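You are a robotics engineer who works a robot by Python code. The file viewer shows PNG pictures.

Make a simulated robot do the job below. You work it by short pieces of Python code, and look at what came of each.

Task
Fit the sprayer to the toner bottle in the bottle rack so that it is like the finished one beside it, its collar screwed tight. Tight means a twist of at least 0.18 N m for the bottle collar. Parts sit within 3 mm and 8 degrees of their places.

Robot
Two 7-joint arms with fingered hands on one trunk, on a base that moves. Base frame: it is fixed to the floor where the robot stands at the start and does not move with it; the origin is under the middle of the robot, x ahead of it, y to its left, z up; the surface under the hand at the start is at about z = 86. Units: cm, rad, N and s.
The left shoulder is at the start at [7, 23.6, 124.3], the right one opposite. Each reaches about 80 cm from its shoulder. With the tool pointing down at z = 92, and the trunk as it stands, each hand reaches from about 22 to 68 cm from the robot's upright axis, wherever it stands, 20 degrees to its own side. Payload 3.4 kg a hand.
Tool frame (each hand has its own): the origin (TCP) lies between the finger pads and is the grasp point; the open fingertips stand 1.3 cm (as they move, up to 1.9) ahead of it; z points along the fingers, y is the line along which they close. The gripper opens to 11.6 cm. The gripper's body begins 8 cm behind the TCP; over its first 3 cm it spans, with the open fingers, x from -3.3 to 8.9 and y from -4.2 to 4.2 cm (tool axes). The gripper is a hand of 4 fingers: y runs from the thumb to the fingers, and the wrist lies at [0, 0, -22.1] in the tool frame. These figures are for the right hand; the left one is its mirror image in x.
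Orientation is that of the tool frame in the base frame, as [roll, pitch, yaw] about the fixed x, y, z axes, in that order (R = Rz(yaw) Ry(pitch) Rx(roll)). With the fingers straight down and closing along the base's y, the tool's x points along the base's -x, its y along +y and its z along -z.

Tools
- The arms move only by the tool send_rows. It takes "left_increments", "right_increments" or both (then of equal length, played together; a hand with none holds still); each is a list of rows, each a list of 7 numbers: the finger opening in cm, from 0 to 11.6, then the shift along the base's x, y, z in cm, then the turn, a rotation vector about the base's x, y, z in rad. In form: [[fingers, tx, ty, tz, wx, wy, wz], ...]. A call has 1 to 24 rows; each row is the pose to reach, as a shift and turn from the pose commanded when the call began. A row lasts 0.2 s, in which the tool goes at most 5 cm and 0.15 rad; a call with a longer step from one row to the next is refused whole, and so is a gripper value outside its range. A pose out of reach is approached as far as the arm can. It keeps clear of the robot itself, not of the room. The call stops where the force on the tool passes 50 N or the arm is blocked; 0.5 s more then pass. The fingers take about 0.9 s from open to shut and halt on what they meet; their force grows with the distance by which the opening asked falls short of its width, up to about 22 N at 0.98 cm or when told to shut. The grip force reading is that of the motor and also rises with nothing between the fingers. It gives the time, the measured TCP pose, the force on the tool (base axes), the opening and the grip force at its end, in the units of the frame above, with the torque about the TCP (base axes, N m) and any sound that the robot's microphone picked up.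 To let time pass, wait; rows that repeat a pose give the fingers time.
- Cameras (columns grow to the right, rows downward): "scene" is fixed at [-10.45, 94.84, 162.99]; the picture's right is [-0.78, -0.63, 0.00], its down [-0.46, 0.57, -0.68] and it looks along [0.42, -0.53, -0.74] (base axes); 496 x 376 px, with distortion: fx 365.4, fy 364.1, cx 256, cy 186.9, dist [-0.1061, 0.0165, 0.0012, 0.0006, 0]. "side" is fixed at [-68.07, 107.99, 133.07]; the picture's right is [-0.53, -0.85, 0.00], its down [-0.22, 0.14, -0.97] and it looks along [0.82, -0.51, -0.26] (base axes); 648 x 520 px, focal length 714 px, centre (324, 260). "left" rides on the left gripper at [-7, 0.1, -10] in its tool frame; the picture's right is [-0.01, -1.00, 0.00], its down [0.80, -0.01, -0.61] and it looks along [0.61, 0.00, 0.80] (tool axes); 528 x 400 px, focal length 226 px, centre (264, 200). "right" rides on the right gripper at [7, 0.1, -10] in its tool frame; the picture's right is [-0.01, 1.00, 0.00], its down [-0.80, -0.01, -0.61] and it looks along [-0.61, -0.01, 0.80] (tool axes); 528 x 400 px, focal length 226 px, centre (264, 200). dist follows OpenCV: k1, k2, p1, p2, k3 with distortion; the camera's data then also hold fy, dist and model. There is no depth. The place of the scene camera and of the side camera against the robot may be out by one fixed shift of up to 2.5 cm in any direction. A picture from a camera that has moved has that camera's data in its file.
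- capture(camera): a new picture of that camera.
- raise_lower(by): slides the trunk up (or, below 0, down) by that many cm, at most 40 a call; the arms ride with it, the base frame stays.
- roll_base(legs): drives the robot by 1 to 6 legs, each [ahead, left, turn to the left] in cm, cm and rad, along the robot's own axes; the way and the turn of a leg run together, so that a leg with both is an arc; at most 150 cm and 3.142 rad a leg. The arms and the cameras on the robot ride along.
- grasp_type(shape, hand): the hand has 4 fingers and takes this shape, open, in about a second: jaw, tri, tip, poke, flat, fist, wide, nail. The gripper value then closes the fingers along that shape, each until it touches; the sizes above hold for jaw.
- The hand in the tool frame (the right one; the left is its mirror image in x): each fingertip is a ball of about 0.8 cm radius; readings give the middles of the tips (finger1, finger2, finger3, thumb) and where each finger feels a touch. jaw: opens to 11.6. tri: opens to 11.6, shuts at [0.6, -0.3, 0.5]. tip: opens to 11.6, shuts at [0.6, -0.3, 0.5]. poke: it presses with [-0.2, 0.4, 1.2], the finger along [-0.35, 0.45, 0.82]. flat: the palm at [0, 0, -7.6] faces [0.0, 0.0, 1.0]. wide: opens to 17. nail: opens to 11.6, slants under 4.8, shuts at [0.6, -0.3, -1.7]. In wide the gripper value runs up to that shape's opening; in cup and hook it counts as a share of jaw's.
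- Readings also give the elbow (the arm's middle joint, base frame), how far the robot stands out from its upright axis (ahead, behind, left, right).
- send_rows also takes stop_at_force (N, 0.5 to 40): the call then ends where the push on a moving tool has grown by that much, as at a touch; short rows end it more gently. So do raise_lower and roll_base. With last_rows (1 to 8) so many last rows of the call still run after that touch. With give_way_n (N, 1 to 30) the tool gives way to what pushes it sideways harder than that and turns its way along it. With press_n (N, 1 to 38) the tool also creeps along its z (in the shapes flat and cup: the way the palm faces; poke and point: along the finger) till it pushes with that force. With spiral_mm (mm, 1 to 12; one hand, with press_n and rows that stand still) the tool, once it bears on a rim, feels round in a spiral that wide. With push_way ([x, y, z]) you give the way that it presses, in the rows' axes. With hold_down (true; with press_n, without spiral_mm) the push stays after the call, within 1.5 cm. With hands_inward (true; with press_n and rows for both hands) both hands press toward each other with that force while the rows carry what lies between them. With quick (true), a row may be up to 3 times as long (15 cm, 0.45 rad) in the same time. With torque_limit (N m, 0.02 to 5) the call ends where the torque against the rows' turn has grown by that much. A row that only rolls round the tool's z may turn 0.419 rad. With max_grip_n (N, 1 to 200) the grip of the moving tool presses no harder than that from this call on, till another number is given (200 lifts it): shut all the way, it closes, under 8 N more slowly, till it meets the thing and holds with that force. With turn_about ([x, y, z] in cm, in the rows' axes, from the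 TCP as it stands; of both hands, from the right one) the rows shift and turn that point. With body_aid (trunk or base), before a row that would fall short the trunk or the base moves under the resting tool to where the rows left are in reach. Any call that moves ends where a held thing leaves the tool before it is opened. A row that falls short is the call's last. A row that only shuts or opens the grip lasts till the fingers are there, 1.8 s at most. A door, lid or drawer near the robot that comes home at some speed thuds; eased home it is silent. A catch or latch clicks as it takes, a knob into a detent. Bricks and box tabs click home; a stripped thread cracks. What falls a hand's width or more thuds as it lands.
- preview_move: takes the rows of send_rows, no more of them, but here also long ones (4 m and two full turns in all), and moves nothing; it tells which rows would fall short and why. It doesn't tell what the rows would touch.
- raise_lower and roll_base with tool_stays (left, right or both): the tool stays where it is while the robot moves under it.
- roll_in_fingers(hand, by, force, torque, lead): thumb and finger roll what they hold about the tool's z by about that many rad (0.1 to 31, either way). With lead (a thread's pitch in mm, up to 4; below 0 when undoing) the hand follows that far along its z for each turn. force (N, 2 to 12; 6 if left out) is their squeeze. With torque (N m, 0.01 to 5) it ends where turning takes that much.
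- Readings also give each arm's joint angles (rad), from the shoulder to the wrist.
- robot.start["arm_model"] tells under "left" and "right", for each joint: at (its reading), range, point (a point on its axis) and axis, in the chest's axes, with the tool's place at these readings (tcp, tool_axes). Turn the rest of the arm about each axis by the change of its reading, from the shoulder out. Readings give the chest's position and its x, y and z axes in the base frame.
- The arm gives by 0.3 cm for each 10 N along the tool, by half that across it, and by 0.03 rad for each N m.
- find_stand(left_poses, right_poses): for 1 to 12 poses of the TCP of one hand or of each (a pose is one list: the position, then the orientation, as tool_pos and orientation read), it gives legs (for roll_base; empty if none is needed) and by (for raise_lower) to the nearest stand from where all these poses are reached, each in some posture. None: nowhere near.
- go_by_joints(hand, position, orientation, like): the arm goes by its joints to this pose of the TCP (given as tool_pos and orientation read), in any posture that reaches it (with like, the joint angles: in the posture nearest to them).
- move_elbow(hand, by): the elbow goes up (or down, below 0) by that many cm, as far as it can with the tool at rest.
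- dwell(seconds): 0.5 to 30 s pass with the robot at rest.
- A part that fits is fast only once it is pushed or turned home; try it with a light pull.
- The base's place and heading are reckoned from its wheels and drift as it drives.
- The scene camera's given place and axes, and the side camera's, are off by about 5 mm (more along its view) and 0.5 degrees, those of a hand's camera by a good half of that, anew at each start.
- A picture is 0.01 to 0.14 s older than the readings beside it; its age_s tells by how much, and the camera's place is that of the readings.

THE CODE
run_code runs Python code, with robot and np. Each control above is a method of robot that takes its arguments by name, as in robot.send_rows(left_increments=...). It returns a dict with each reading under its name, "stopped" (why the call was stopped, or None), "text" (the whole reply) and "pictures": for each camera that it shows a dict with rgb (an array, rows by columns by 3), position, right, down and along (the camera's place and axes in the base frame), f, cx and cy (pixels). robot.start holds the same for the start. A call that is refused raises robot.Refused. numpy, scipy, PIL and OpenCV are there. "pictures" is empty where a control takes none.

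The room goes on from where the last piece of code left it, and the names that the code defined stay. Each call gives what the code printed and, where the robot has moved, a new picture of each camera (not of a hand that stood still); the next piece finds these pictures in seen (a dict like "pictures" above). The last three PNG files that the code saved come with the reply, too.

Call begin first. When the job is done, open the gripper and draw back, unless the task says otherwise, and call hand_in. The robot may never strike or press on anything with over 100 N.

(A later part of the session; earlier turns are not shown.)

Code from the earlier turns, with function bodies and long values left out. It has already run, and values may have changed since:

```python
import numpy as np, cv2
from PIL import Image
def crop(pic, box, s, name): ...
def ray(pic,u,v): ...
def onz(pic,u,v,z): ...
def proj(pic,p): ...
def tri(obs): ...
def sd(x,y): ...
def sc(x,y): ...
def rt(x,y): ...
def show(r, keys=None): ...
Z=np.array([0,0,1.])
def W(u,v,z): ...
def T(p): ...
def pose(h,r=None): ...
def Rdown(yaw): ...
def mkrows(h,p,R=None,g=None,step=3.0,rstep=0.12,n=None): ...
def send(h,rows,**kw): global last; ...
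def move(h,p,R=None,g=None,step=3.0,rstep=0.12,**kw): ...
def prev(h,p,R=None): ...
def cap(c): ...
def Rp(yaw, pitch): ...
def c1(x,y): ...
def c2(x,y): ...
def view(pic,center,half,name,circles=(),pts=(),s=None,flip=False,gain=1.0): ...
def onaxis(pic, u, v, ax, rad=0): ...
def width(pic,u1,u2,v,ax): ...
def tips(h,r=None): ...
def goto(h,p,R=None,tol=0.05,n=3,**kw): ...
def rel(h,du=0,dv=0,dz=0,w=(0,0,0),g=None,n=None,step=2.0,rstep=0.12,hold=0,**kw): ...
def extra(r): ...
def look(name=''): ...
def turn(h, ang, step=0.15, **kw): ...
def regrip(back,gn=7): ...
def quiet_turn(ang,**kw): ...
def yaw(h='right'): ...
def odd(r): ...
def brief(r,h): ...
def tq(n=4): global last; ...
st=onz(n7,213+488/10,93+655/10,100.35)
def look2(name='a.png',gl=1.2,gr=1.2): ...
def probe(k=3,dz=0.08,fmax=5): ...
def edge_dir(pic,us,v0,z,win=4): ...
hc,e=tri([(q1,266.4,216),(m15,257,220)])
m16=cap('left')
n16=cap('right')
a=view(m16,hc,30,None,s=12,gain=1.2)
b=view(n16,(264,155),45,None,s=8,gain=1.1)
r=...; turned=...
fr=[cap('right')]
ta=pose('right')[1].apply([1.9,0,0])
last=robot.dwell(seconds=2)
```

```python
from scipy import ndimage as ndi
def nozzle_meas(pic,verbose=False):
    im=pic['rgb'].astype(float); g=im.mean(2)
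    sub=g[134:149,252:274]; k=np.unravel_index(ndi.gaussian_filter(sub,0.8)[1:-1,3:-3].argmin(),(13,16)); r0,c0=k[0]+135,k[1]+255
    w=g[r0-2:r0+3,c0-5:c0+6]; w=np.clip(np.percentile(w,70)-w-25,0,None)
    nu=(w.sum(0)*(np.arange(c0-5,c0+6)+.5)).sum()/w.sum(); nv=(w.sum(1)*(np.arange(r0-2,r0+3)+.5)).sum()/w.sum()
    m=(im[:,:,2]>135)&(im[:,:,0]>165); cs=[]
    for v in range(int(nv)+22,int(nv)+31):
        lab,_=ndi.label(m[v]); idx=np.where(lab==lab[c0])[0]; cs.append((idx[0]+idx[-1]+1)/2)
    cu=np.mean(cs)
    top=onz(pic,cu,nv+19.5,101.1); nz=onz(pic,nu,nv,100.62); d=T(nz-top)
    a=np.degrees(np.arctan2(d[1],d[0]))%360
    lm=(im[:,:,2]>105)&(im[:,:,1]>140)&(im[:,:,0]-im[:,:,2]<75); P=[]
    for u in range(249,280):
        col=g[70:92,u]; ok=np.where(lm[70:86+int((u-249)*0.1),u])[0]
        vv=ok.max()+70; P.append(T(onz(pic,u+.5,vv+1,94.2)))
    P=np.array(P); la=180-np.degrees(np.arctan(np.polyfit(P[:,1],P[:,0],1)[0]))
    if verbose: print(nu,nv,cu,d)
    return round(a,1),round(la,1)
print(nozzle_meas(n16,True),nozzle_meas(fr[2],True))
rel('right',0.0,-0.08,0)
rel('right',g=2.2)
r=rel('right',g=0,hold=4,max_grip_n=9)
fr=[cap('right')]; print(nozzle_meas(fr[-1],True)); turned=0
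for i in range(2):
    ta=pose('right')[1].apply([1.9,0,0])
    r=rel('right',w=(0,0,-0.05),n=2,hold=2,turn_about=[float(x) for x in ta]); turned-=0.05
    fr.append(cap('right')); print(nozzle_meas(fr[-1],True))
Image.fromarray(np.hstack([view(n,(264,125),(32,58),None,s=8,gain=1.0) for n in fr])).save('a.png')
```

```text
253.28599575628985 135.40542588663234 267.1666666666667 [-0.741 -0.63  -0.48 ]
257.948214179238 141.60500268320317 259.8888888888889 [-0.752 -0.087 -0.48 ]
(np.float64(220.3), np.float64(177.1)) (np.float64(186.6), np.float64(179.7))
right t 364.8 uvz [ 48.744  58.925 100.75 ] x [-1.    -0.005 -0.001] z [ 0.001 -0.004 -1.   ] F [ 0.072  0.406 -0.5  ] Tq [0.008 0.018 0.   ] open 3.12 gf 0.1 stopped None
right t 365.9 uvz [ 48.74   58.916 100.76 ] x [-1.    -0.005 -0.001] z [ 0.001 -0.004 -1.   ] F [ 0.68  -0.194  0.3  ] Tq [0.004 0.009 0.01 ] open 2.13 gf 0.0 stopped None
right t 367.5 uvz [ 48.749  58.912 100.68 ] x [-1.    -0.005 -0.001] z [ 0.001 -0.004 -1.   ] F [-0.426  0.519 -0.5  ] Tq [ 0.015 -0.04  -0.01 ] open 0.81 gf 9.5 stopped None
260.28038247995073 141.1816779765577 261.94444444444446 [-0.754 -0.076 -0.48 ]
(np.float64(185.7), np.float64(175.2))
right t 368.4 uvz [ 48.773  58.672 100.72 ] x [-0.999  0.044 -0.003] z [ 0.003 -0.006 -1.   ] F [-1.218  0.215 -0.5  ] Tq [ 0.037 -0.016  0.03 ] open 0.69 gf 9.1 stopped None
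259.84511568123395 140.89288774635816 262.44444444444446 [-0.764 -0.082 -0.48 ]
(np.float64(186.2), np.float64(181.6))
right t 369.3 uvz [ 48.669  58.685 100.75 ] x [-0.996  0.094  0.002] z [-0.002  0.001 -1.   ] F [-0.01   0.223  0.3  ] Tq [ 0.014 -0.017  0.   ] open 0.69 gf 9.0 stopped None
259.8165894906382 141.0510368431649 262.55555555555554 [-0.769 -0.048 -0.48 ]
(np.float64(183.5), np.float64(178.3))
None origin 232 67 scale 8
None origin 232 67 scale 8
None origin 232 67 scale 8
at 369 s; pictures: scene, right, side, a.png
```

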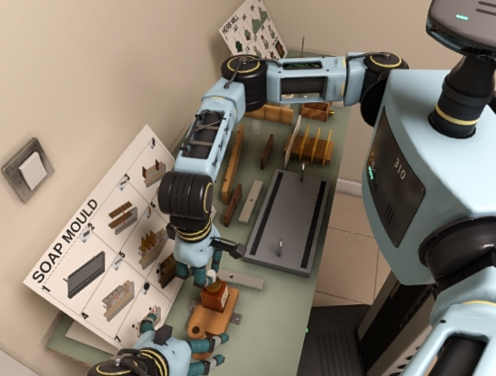

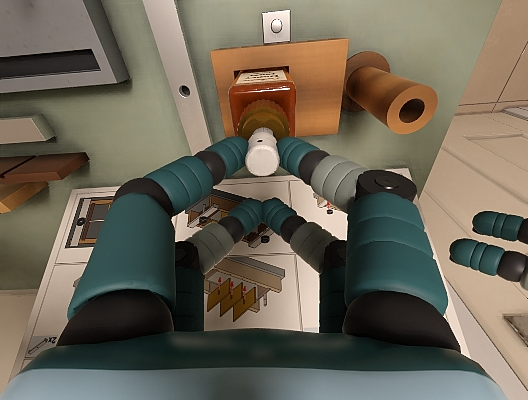

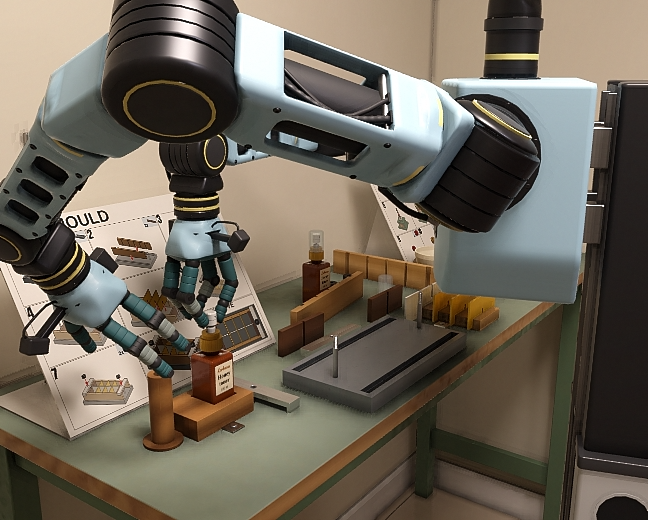

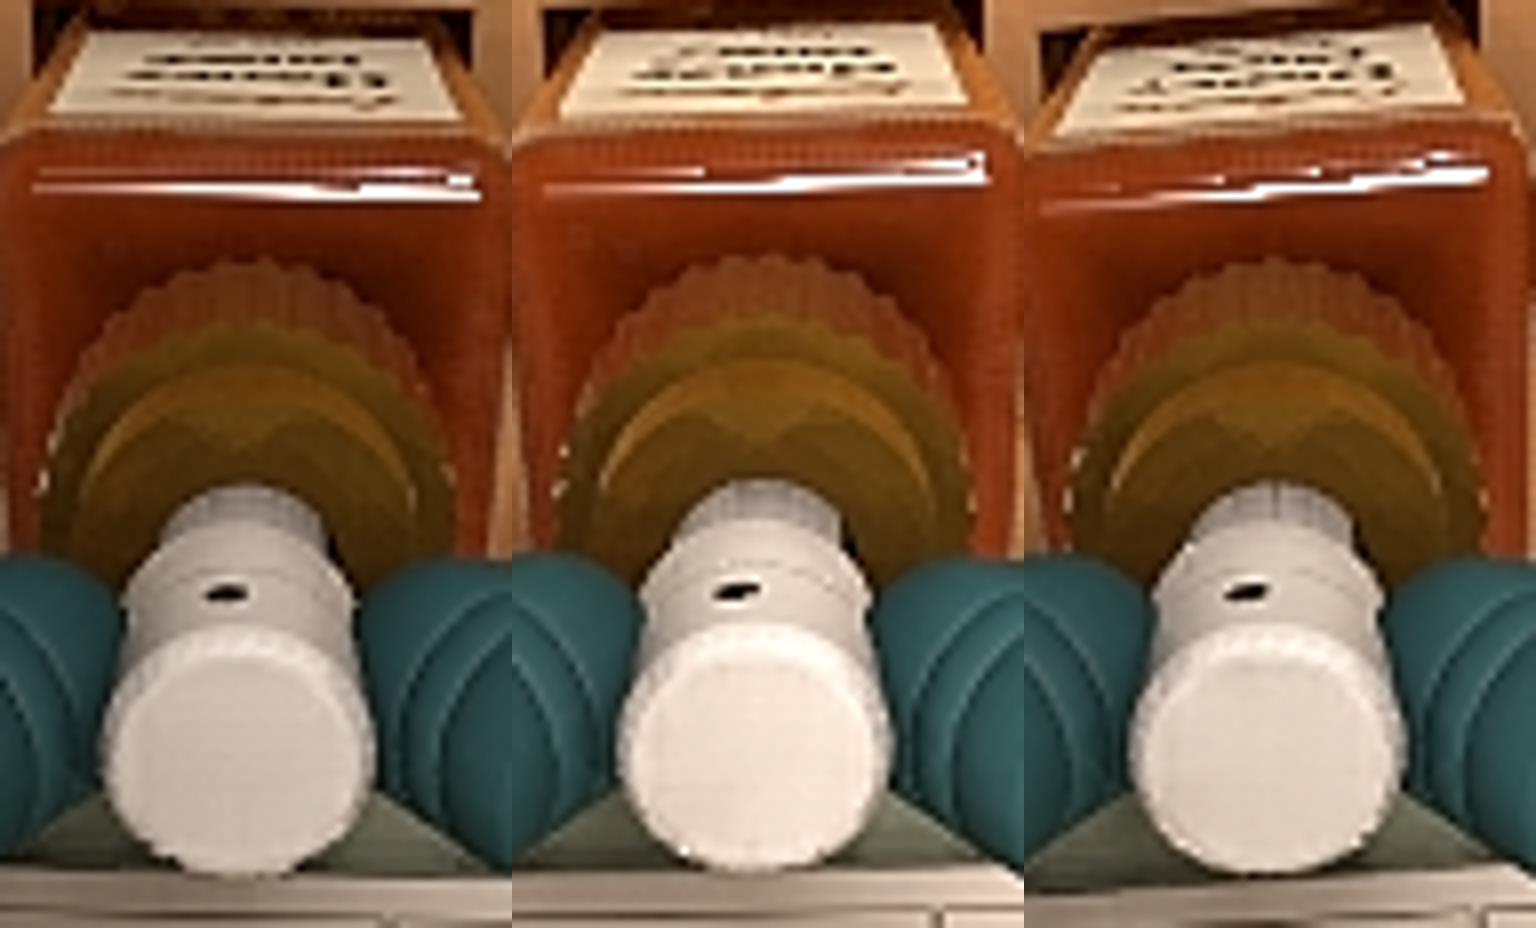

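```python
ta=pose('right')[1].apply([1.9,0,0])
r=rel('right',w=(0,0,-0.068),n=2,hold=2,turn_about=[float(x) for x in ta])
print(nozzle_meas(cap('right'),True))
for g in (1.7,2.1,3.0,5.0): rel('right',g=g,hold=1)
rel('right',0,0,4,step=1.0)
rel('left',0,2,1.5,step=1.5)
move('right',W(43,58.7,105),Rdown(np.pi),g=11.6,step=1.5)
move('right',W(43.5,58.7,101),Rp(np.pi,0.5),step=1.5,stop_at_force=5)
q3=cap('right')
view(q3,st-Z*3,70,'a.png',gain=1.1)
print(q3['rgb'][200:208,249:282].mean(2).round(0).astype(int))
```

```text
right t 370.2 uvz [ 48.65   58.518 100.66 ] x [-0.986  0.167 -0.004] z [ 0.004 -0.001 -1.   ] F [-0.509 -0.649  0.8  ] Tq [0.012 0.027 0.04 ] open 0.69 gf 8.9 stopped None
259.66638935108153 141.09012756516918 262.3333333333333 [-0.76   0.008 -0.48 ]
(np.float64(179.4), np.float64(159.7))
right t 371.4 uvz [ 48.667  58.533 100.63 ] x [-0.986  0.167 -0.004] z [ 0.004 -0.001 -1.   ] F [-0.61  -0.385 -0.7  ] Tq [-0.012 -0.027  0.   ] open 1.59 gf 0.2 stopped None
right t 372.2 uvz [ 48.68   58.538 100.63 ] x [-0.986  0.167 -0.004] z [ 0.004 -0.001 -1.   ] F [ 0.507 -0.336  0.9  ] Tq [-0.018  0.008 -0.01 ] open 1.99 gf 0.0 stopped None
right t 373.2 uvz [ 48.68   58.538 100.63 ] x [-0.986  0.167 -0.004] z [ 0.004 -0.001 -1.   ] F [-0.284  0.346 -0.3  ] Tq [-0.031  0.003  0.02 ] open 2.84 gf 0.0 stopped None
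right t 374.2 uvz [ 48.68   58.538 100.63 ] x [-0.986  0.167 -0.004] z [ 0.004 -0.001 -1.   ] F [ 0.641  0.699 -0.3  ] Tq [-0.001  0.022  0.02 ] open 4.95 gf 0.1 stopped None
right t 375.5 uvz [ 48.673  58.399 104.67 ] x [-0.986  0.167 -0.004] z [ 0.004 -0.001 -1.   ] F [-0.793 -0.303  0.   ] Tq [-0.009  0.004 -0.01 ] open 4.95 gf 0.1 stopped None
left t 376.3 uvz [ 47.26   73.825 102.35 ] x [ 0.003 -0.792  0.611] z [ 0.005 -0.611 -0.792] F [ 0.029 -0.67  -0.5  ] Tq [-0.001  0.022  0.03 ] open 11.55 gf 0.1 stopped None
right t 377.6 uvz [ 42.972  58.655 104.89 ] x [-1.  0.  0.] z [-0.    -0.005 -1.   ] F [-0.507  0.336  0.3  ] Tq [-0.009  0.004  0.   ] open 11.56 gf 0.0 stopped None
right t 379.8 uvz [ 43.518  58.773 101.12 ] x [-0.879  0.001 -0.476] z [ 0.476  0.005 -0.879] F [ 0.355  0.06  -0.7  ] Tq [ 0.009 -0.004  0.03 ] open 11.56 gf 0.1 stopped None
a.png origin 194 94 scale 7
[[220 215 240 101 108 112 112 112 115 116 117 119 133  33   1   9   2 121 123 118 119 122 121 122 120 112 173 238 171 133 253  53  28]
 [213 214 239 100 107 111 111 112 116 114 115 119 127 107   4   2   6 129 122 118 119 122 123 121 122 112 157 239 171 133 251  35  21]
 [213 215 240 102 108 111 110 113 115 116 116 118 120 130 132 121 145 126 118 118 120 123 124 124 125 113 156 240 171 129 245 129  10]
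 [212 213 240 100 107 110 111 114 115 117 120 123 120 122 126 125 122 122 123 121 123 122 123 125 123 114 156 240 171 129 232 228  83]
 [213 216 241 101 107 111 112 114 116 118 119 120 120 120 121 119 120 122 121 121 123 125 125 124 122 115 158 243 173 128 225 205 227]
 [220 224 221 101 106 112 113 114 115 117 118 117 118 117 117 118 117 117 117 119 122 125 125 125 126 118 146 221 171 122 223 197 202]
 [186 191 190 101 108 109 111 110 110 112 122 126 127 134 133 134 133 129 131 130 125 119 121 123 125 119 147 186 211 227 199 192 192]
 [191 193 219  99 106 106 112 126 135 135 140 135 144 136 142 162 130 166 131 128 147 147 137 134 120 116 145 220 152 121 206 195 197]]
at 380 s; pictures: scene, right, left, side, a.png
```

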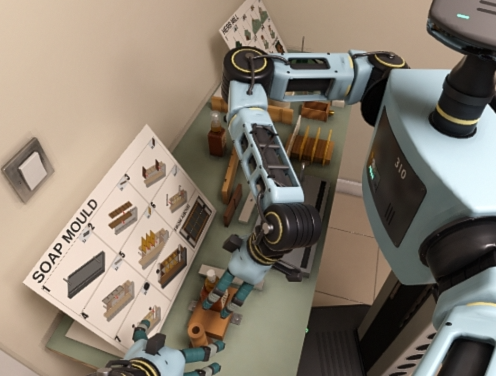

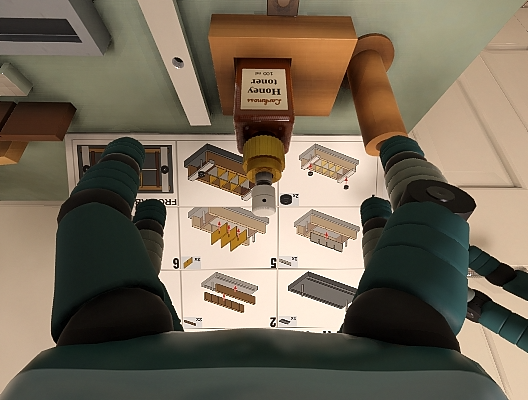

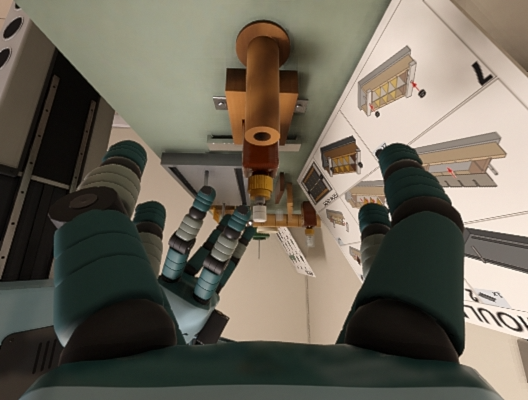

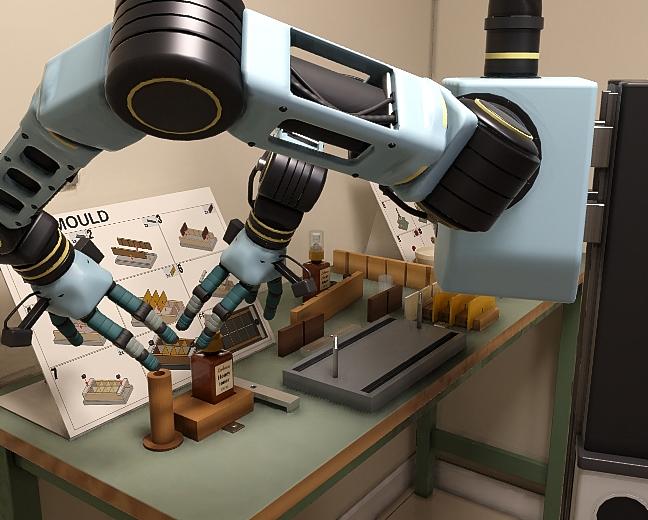

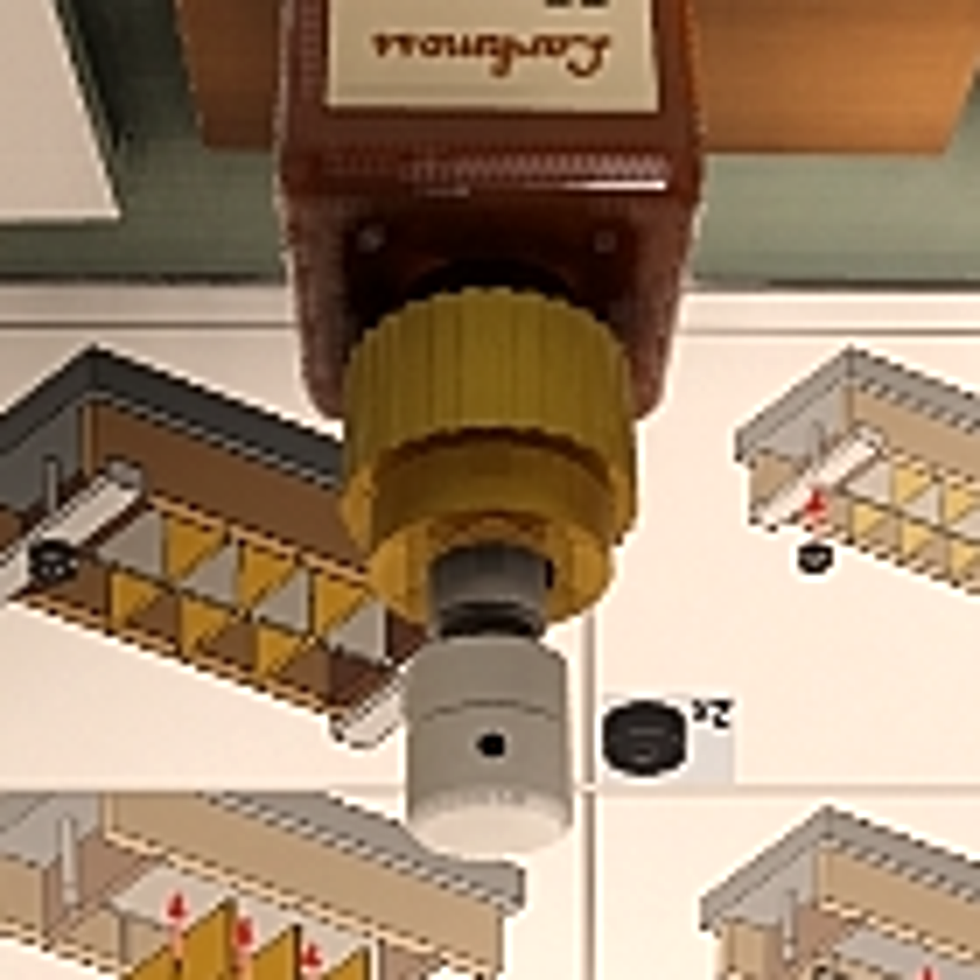

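```python
move('right',W(42,58.7,108),Rp(np.pi,0.5),step=2)
move('right',W(46,40,109),Rdown(np.pi),step=2.5)
prev('right',W(53.6,-2.7,89),Rdown(np.pi/2))
move('right',W(51,-2.7,108),Rdown(np.pi),step=3)
print('elbow',T(np.array(last['right_elbow'])))
move('right',W(51,-2.7,100),Rdown(np.pi),step=2,stop_at_force=5)
g1=cap('right')
Image.fromarray(g1['rgb']).resize((1056,800),Image.BICUBIC).save('a.png')
view(g1,W(53.6,-2.7,88.5),40,'b.png',gain=1.4);
```

```text
right t 381.1 uvz [ 41.928  58.673 107.77 ] x [-0.878 -0.003 -0.479] z [ 0.479  0.    -0.878] F [-0.355 -0.06   0.2  ] Tq [-0.026 -0.01  -0.01 ] open 11.56 gf 0.2 stopped None
right t 383.3 uvz [ 45.885  39.919 109.22 ] x [-1.    -0.005 -0.001] z [ 0.001  0.004 -1.   ] F [-0.631 -0.923 -0.3  ] Tq [0.04  0.015 0.02 ] open 11.56 gf 0.1 stopped None
every row is in reach
right fingertips at the last pose, as now bent (base frame): [[55.5, 23.9, 88.6], [57.0, 20.5, 88.5], [44.9, 15.1, 88.7], [43.4, 18.6, 88.6]]
right t 386.9 uvz [ 51.05   -2.788 108.14 ] x [-1.     0.002 -0.004] z [ 0.004  0.004 -1.   ] F [0.173 0.142 0.1  ] Tq [ 0.009 -0.004  0.02 ] open 11.56 gf 0.0 stopped None
elbow [ 21.068  -6.703 125.06 ]
right t 391.4 uvz [ 51.133  -2.431 100.01 ] x [-1.    -0.001  0.006] z [-0.006 -0.004 -1.   ] F [ 0.091 -0.041  0.4  ] Tq [-0.012 -0.027  0.01 ] open 11.56 gf 0.1 stopped None
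b.png origin 223 106 scale 12
at 391 s; pictures: scene, right, side, a.png, b.png
```

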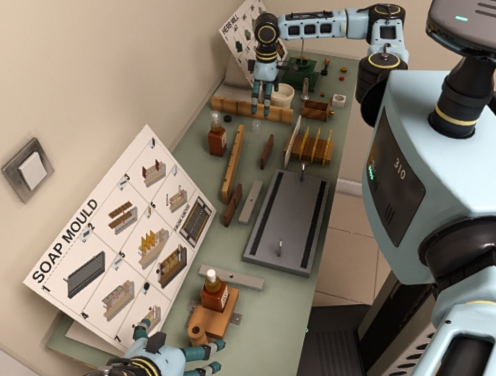

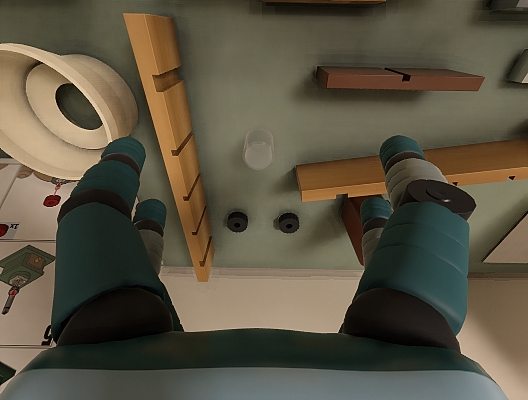

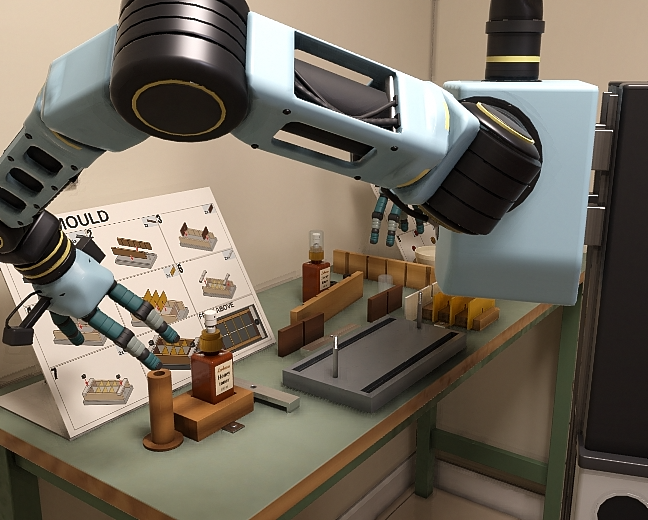

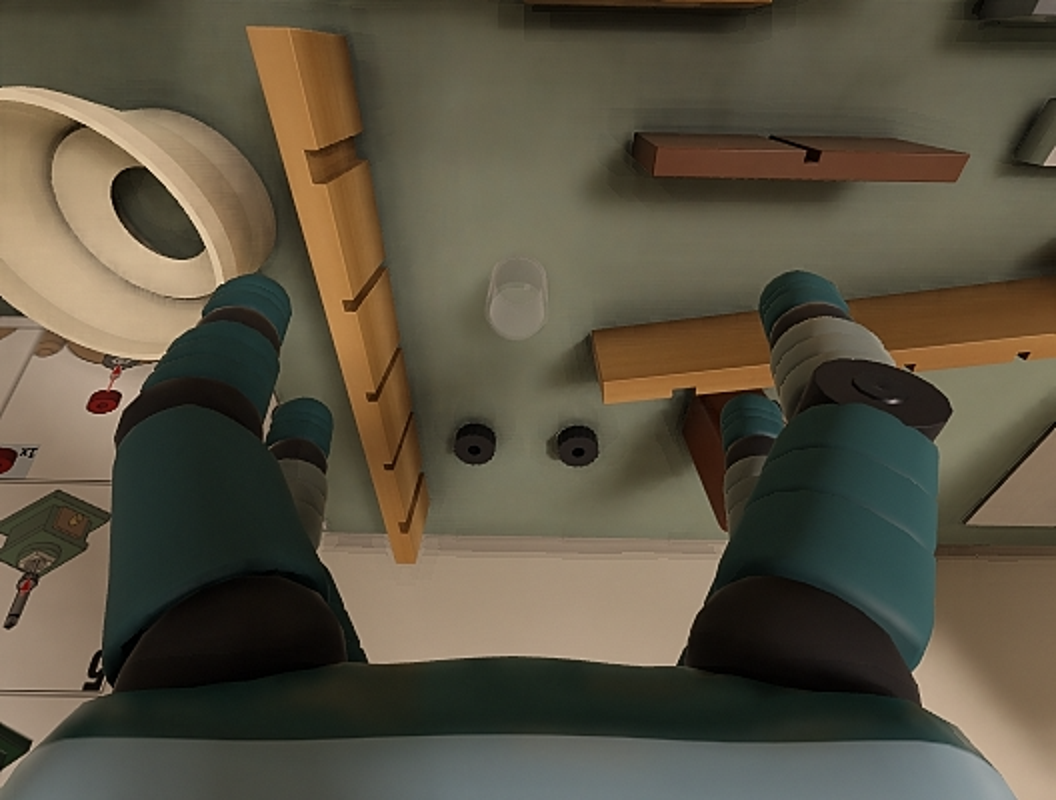

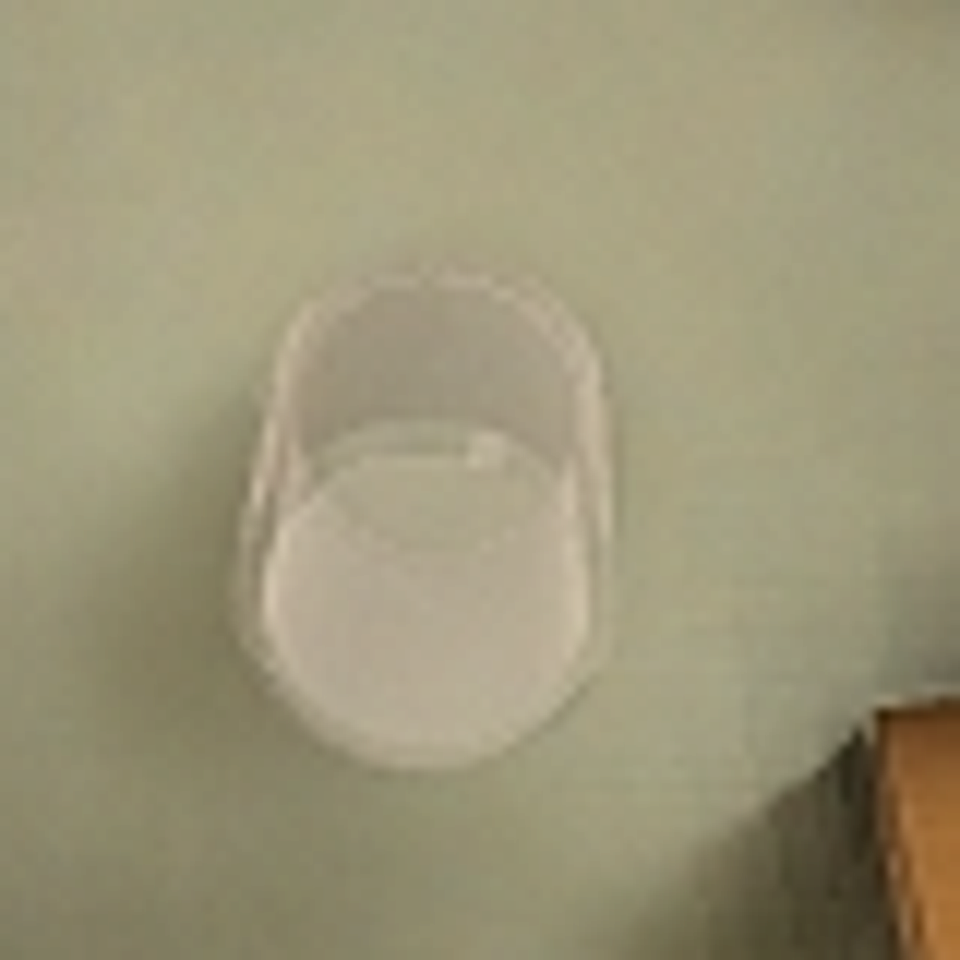

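```python
print('cap top',T(onz(g1,223+427/12,106+595/12,90.0)),'bottom',T(onz(g1,223+435/12,106+420/12,85.9)))
for n,(x,y,z) in dict(bA_b=(592,331,85.9),bA_t1=(603,382,91.3),bA_t2=(604,403,91.3),bB_b1=(346,36,85.9),bB_b2=(430,495,85.9),bB_t1=(288,28,91.3),bB_t2=(415,562,91.3),br_b=(635,132,85.9),br_t=(653,177,90.3)).items():
    print(n,T(onz(g1,x/2,y/2,z)))
cp=onz(g1,223+427/12,106+595/12,90.0)
rel('right',g=4.2)
prev('right',cp+Z*8,Rdown(np.pi/2))
move('right',cp+Z*8,Rdown(np.pi/2),step=2)
move('right',cp+Z*4.2,Rdown(np.pi/2),step=1,stop_at_force=4)
print('elbow',T(np.array(last['right_elbow'])))
g2=cap('right')
Image.fromarray(g2['rgb']).resize((1056,800),Image.BICUBIC).save('a.png')
view(g2,cp-Z*1.5,45,'b.png',gain=1.4,circles=[(cp,1.55),(cp-Z*4.1,1.55)]);
```

```text
cap top [53.92  -3.121 90.   ] bottom [54.133 -3.153 85.9  ]
bA_b [57.238  1.181 85.9  ]
bA_t1 [57.208  1.15  91.3  ]
bA_t2 [58.539  1.322 91.3  ]
bB_b1 [ 43.361 -10.094  85.9  ]
bB_b2 [ 71.827 -10.606  85.9  ]
bB_t1 [ 43.338 -10.178  91.3  ]
bB_t2 [ 72.748 -10.841  91.3  ]
br_b [46.937  2.386 85.9  ]
br_t [47.998  2.433 90.3  ]
right t 393.2 uvz [ 51.133  -2.431 100.01 ] x [-1.    -0.001  0.006] z [-0.006 -0.004 -1.   ] F [-0.305 -0.192 -0.3  ] Tq [-0.012 -0.027  0.   ] open 4.05 gf 0.1 stopped None
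every row is in reach
right fingertips at the last pose, as now bent (base frame): [[52.4, 21.9, 97.4], [53.9, 18.4, 97.5], [48.7, 16.1, 97.4], [47.2, 19.5, 97.4]]
right t 396.5 uvz [53.842 -3.28  97.8  ] x [ 0.001  1.    -0.001] z [-0.004 -0.001 -1.   ] F [-0.567  0.691 -0.1  ] Tq [-0.009  0.004 -0.02 ] open 4.24 gf 0.0 stopped None
right t 398.6 uvz [53.997 -3.031 94.34 ] x [-0.002  1.     0.   ] z [-0.003 -0.    -1.   ] F [ 0.466 -0.427 -0.2  ] Tq [-0.004 -0.009  0.01 ] open 4.24 gf 0.0 stopped None
elbow [ 24.827  -6.279 124.5  ]
b.png origin 219 101 scale 11
at 399 s; pictures: scene, right, side, a.png, b.png
```

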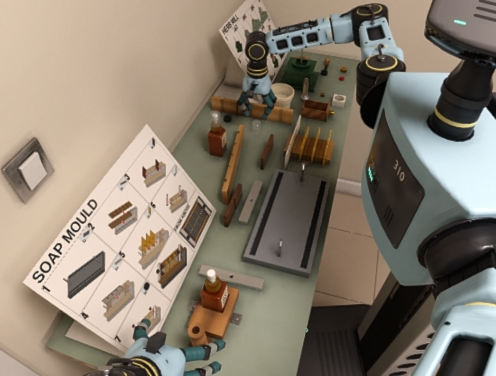

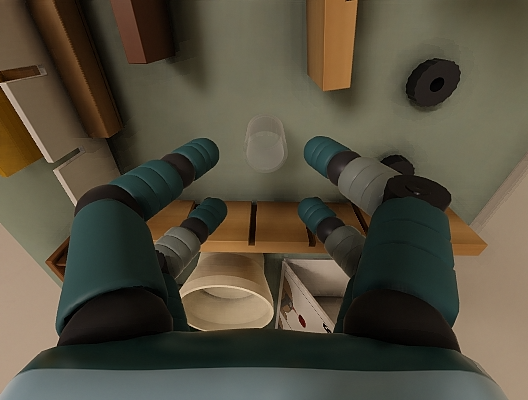

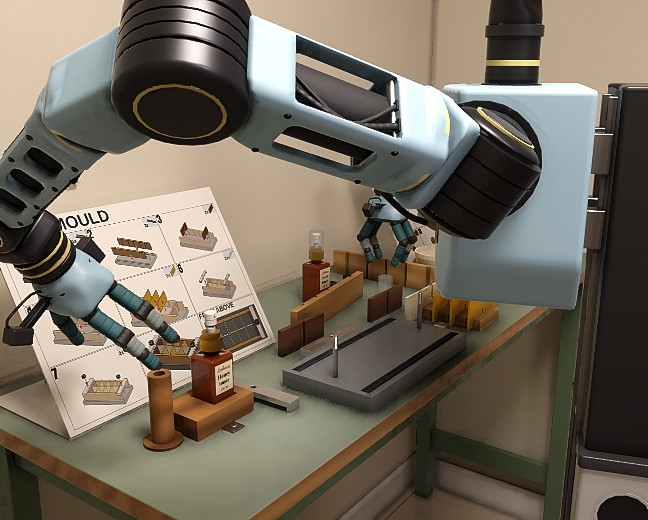

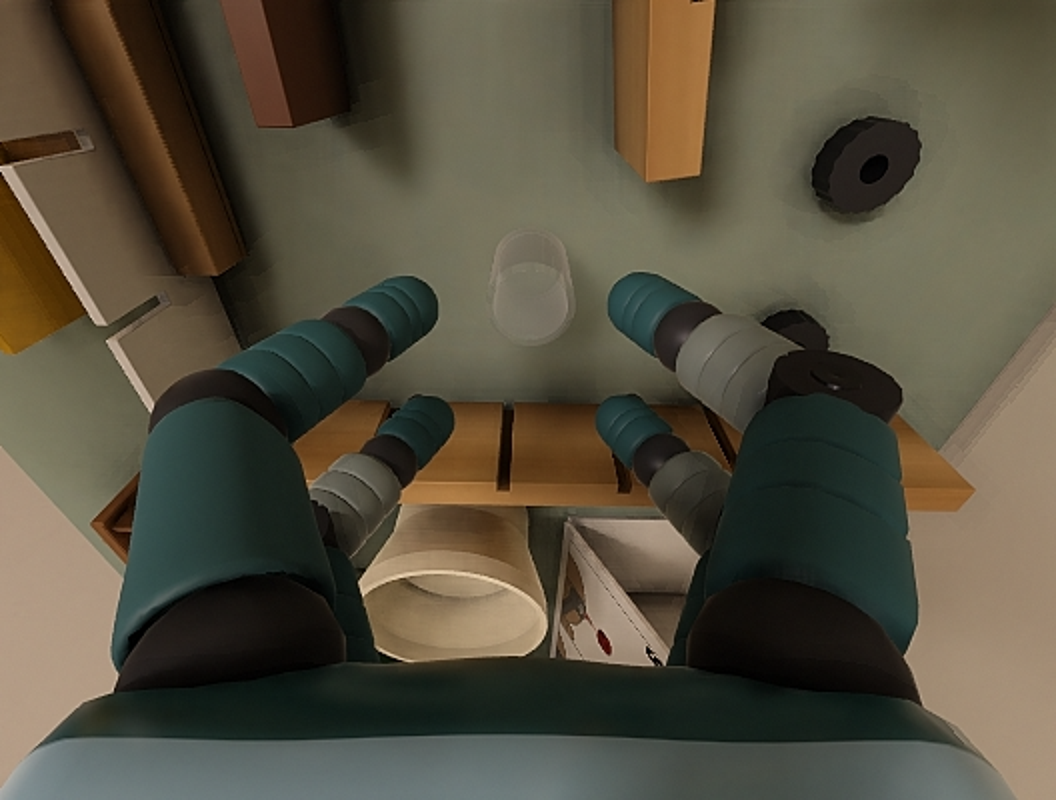

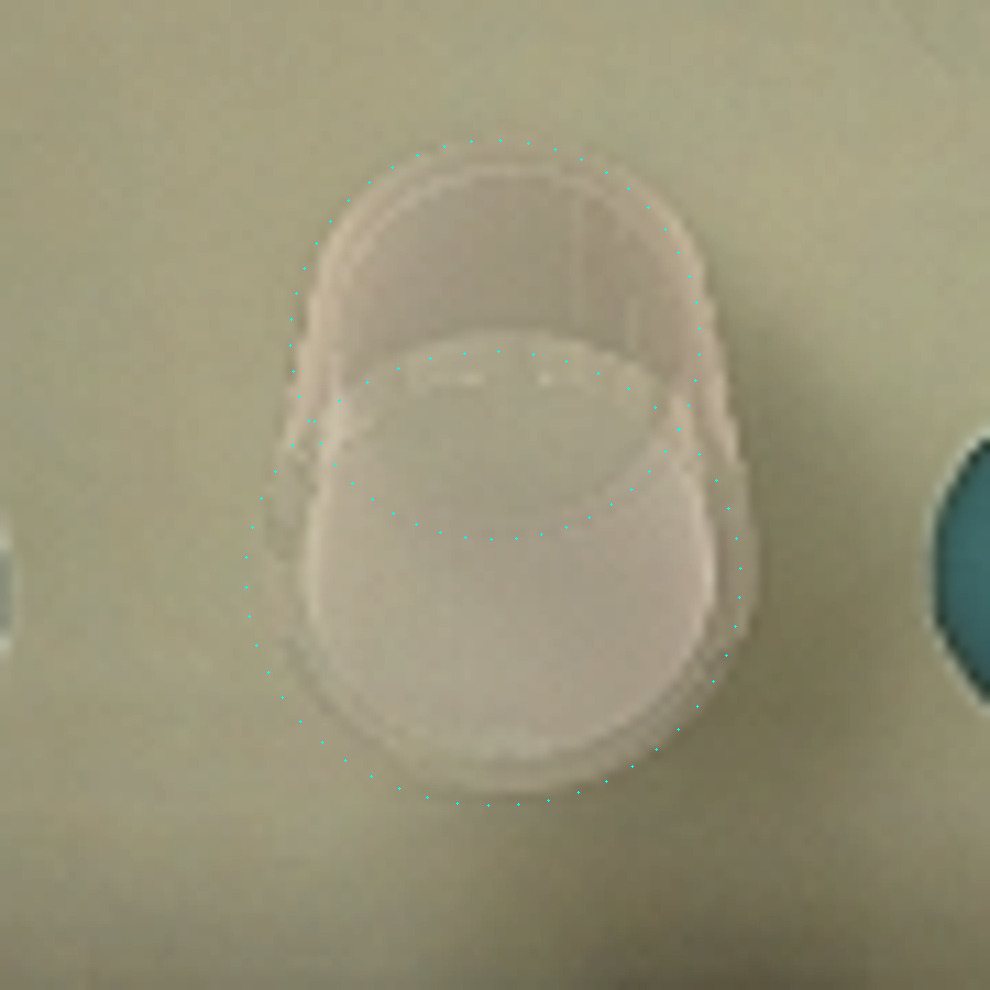

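```python
r=rel('right',0.17,0,-5.1,step=0.5,stop_at_force=3)
g3=cap('right')
a=view(g3,(264,180),70,None,gain=1.4,s=5)
if not r['stopped']:
    rel('right',g=2.4)
    r=rel('right',g=0,hold=4,max_grip_n=7); extra(r)
    r=rel('right',0,0,3,step=0.6); extra(r)
g4=cap('right')
b=view(g4,(264,180),70,None,gain=1.4,s=5)
Image.fromarray(np.hstack([a,b])).save('a.png')
```

```text
right t 401.4 uvz [54.103 -3.112 89.22 ] x [-0.002  1.     0.   ] z [-0.003 -0.    -1.   ] F [-0.183  0.082 -0.1  ] Tq [-0.031  0.003  0.04 ] open 4.24 gf 0.2 stopped None
None origin 194 110 scale 5
right t 403.0 uvz [54.102 -3.089 89.23 ] x [-0.002  1.     0.   ] z [-0.003 -0.    -1.   ] F [ 0.06  -0.355 -0.4  ] Tq [0.017 0.014 0.01 ] open 2.4 gf 0.1 stopped None
right t 405.4 uvz [54.093 -3.085 89.22 ] x [-0.002  1.     0.   ] z [-0.003 -0.    -1.   ] F [-0.497  0.113  0.   ] Tq [-0.022 -0.001  0.05 ] open 0.78 gf 6.6 stopped None
   left_mean force: [-0.06, -0.02, 0.15]
   left_fingertips: [[-1.96, 6.62, 0.5], [1.94, 6.65, 0.48], [1.86, -6.64, 0.5], [-1.93, -6.61, 0.5]]
   right_mean force: [0.03, 0.16, 0.25]
   right_fingertips: [[1.88, 0.77, 0.45], [-1.88, 0.58, 0.36], [-1.94, -1.06, 0.36], [1.92, -0.9, 0.31]]
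   right_touch: [[1.4, 0.49, 0.43], [-1.42, 0.32, 0.31], [-1.38, -0.66, 0.42], [1.47, -0.66, 0.27]]
   right joints allow a turn about the tool's z of: [2.793, -3.142]
right t 406.9 uvz [54.096 -2.933 92.35 ] x [-0.002  1.     0.   ] z [-0.003 -0.    -1.   ] F [ 0.111 -0.488 -0.7  ] Tq [0.017 0.014 0.02 ] open 0.82 gf 6.8 stopped None
   left_fingertips: [[-1.96, 6.62, 0.5], [1.94, 6.65, 0.48], [1.86, -6.64, 0.5], [-1.93, -6.61, 0.5]]
   right_fingertips: [[1.94, 0.75, 0.33], [-1.95, 0.66, 0.19], [-1.94, -1.06, 0.36], [1.92, -0.9, 0.31]]
   right_touch: [[1.4, 0.45, 0.31], [-1.39, 0.24, 0.21], [-1.37, -0.63, 0.36], [1.45, -0.65, 0.17]]
   right joints allow a turn about the tool's z of: [2.793, -3.142]
None origin 194 110 scale 5
at 407 s; pictures: scene, right, side, a.png
```

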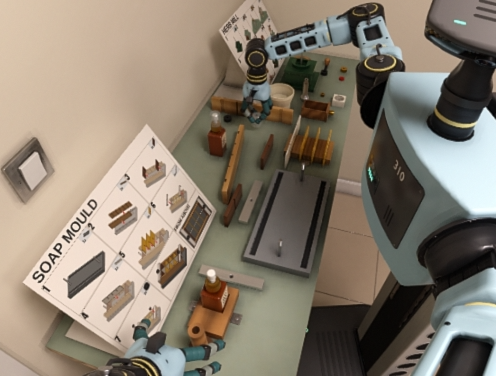

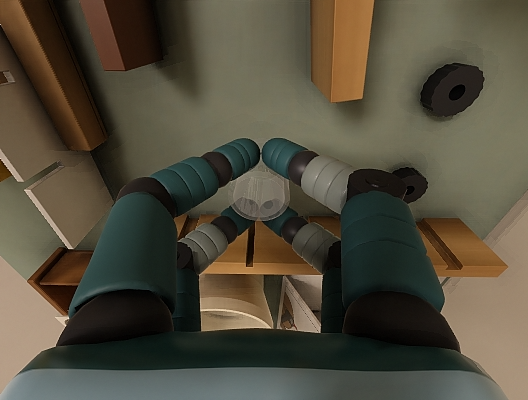

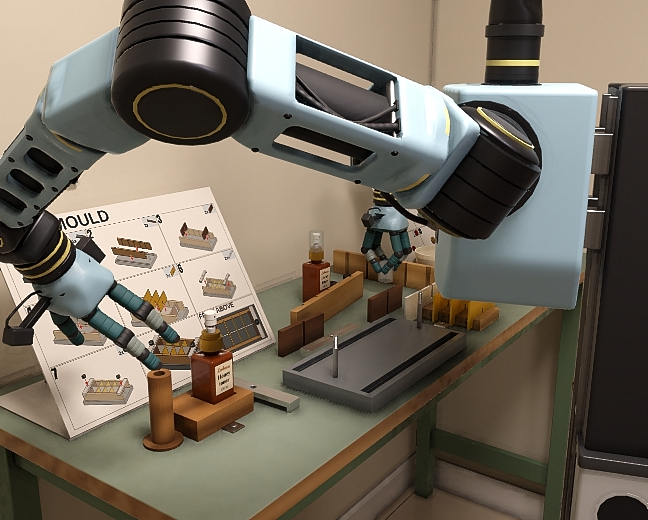

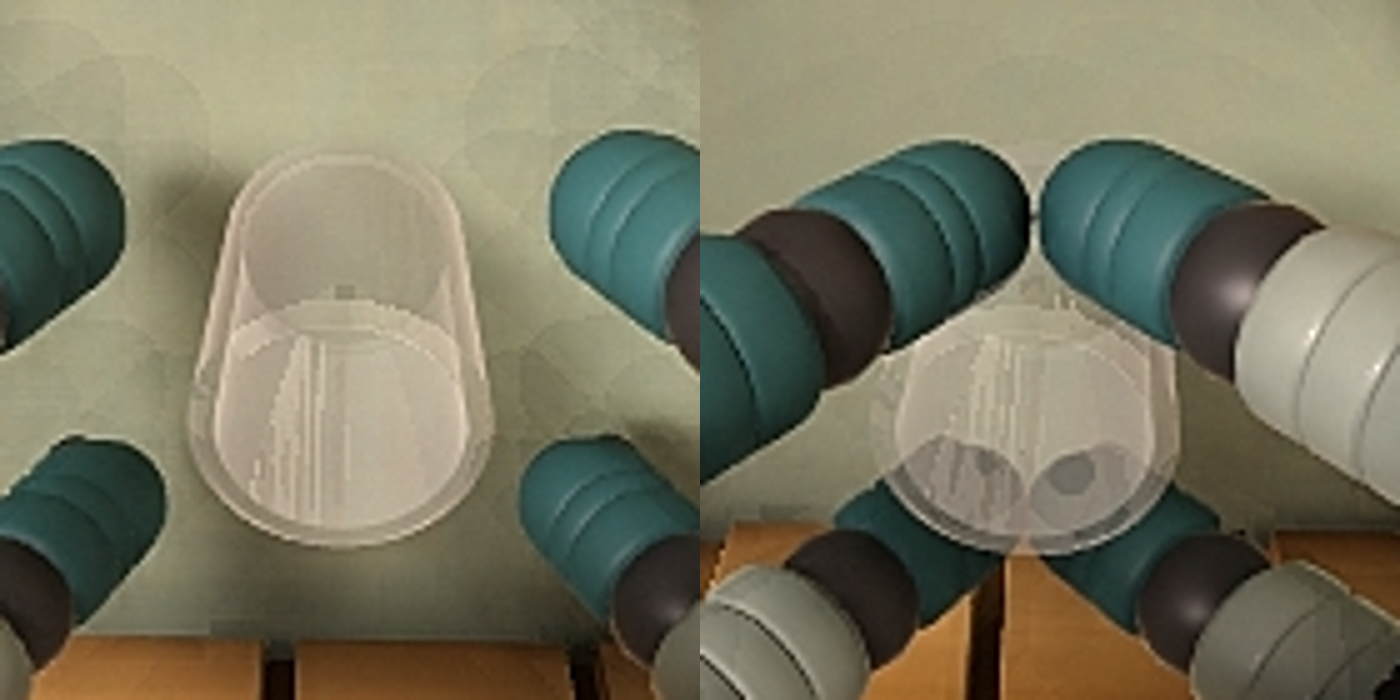

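```python
rel('right',0,0,17,step=1.8)
move('right',W(47,20,110),Rdown(np.pi*0.75),step=2.5)
move('right',W(46.7,50,109),Rdown(np.pi),step=2.5)
rel('left',-0.5,-2.5,-1.5,step=1.5)
r=move('right',W(46.7,58.7,106),Rdown(np.pi),step=1.5); extra(r)
m20=cap('left'); n20=cap('right')
view(m20,W(46.7,58.7,102),50,'a.png',gain=1.1)
view(n20,(264,165),70,'b.png',gain=1.1);
```

```text
right t 409.4 uvz [ 54.241  -3.074 109.25 ] x [-0.002  1.     0.   ] z [-0.001 -0.    -1.   ] F [0.173 0.142 0.8  ] Tq [ 0.027 -0.012 -0.01 ] open 0.84 gf 7.0 stopped None
right t 412.0 uvz [ 46.857  20.024 109.93 ] x [-0.705  0.709 -0.005] z [ 0.002 -0.005 -1.   ] F [ 0.507 -0.336 -0.3  ] Tq [ 0.008  0.018 -0.02 ] open 0.84 gf 7.3 stopped None
right t 415.1 uvz [ 47.115  49.785 109.05 ] x [-1.    -0.003  0.001] z [-0.001 -0.003 -1.   ] F [ 0.01  -0.223 -0.7  ] Tq [ 0.009 -0.004 -0.02 ] open 0.84 gf 6.8 stopped None
left t 416.0 uvz [ 46.588  71.289 100.69 ] x [ 0.002 -0.792  0.61 ] z [ 0.001 -0.61  -0.792] F [-0.233  0.214 -1.2  ] Tq [ 0.014 -0.017  0.02 ] open 11.55 gf 0.1 stopped None
right t 418.7 uvz [ 46.382  58.786 106.06 ] x [-1.    -0.001 -0.001] z [ 0.001 -0.002 -1.   ] F [-0.072 -0.406 -0.6  ] Tq [-0.01   0.026 -0.02 ] open 0.84 gf 6.5 stopped None
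   left_fingertips: [[-1.96, 6.62, 0.5], [1.94, 6.65, 0.48], [1.86, -6.64, 0.5], [-1.93, -6.61, 0.5]]
   right_fingertips: [[1.86, 0.69, 0.27], [-1.88, 0.48, 0.21], [-1.87, -0.93, 0.42], [1.93, -0.78, 0.14]]
   right_touch: [[1.42, 0.52, 0.28], [-1.52, 0.2, 0.27], [-1.34, -0.67, 0.26], [1.5, -0.59, 0.2]]
   right joints allow a turn about the tool's z of: [2.793, -3.142]
a.png origin 212 187 scale 10
b.png origin 194 95 scale 7
at 419 s; pictures: scene, right, left, side, a.png, b.png
```

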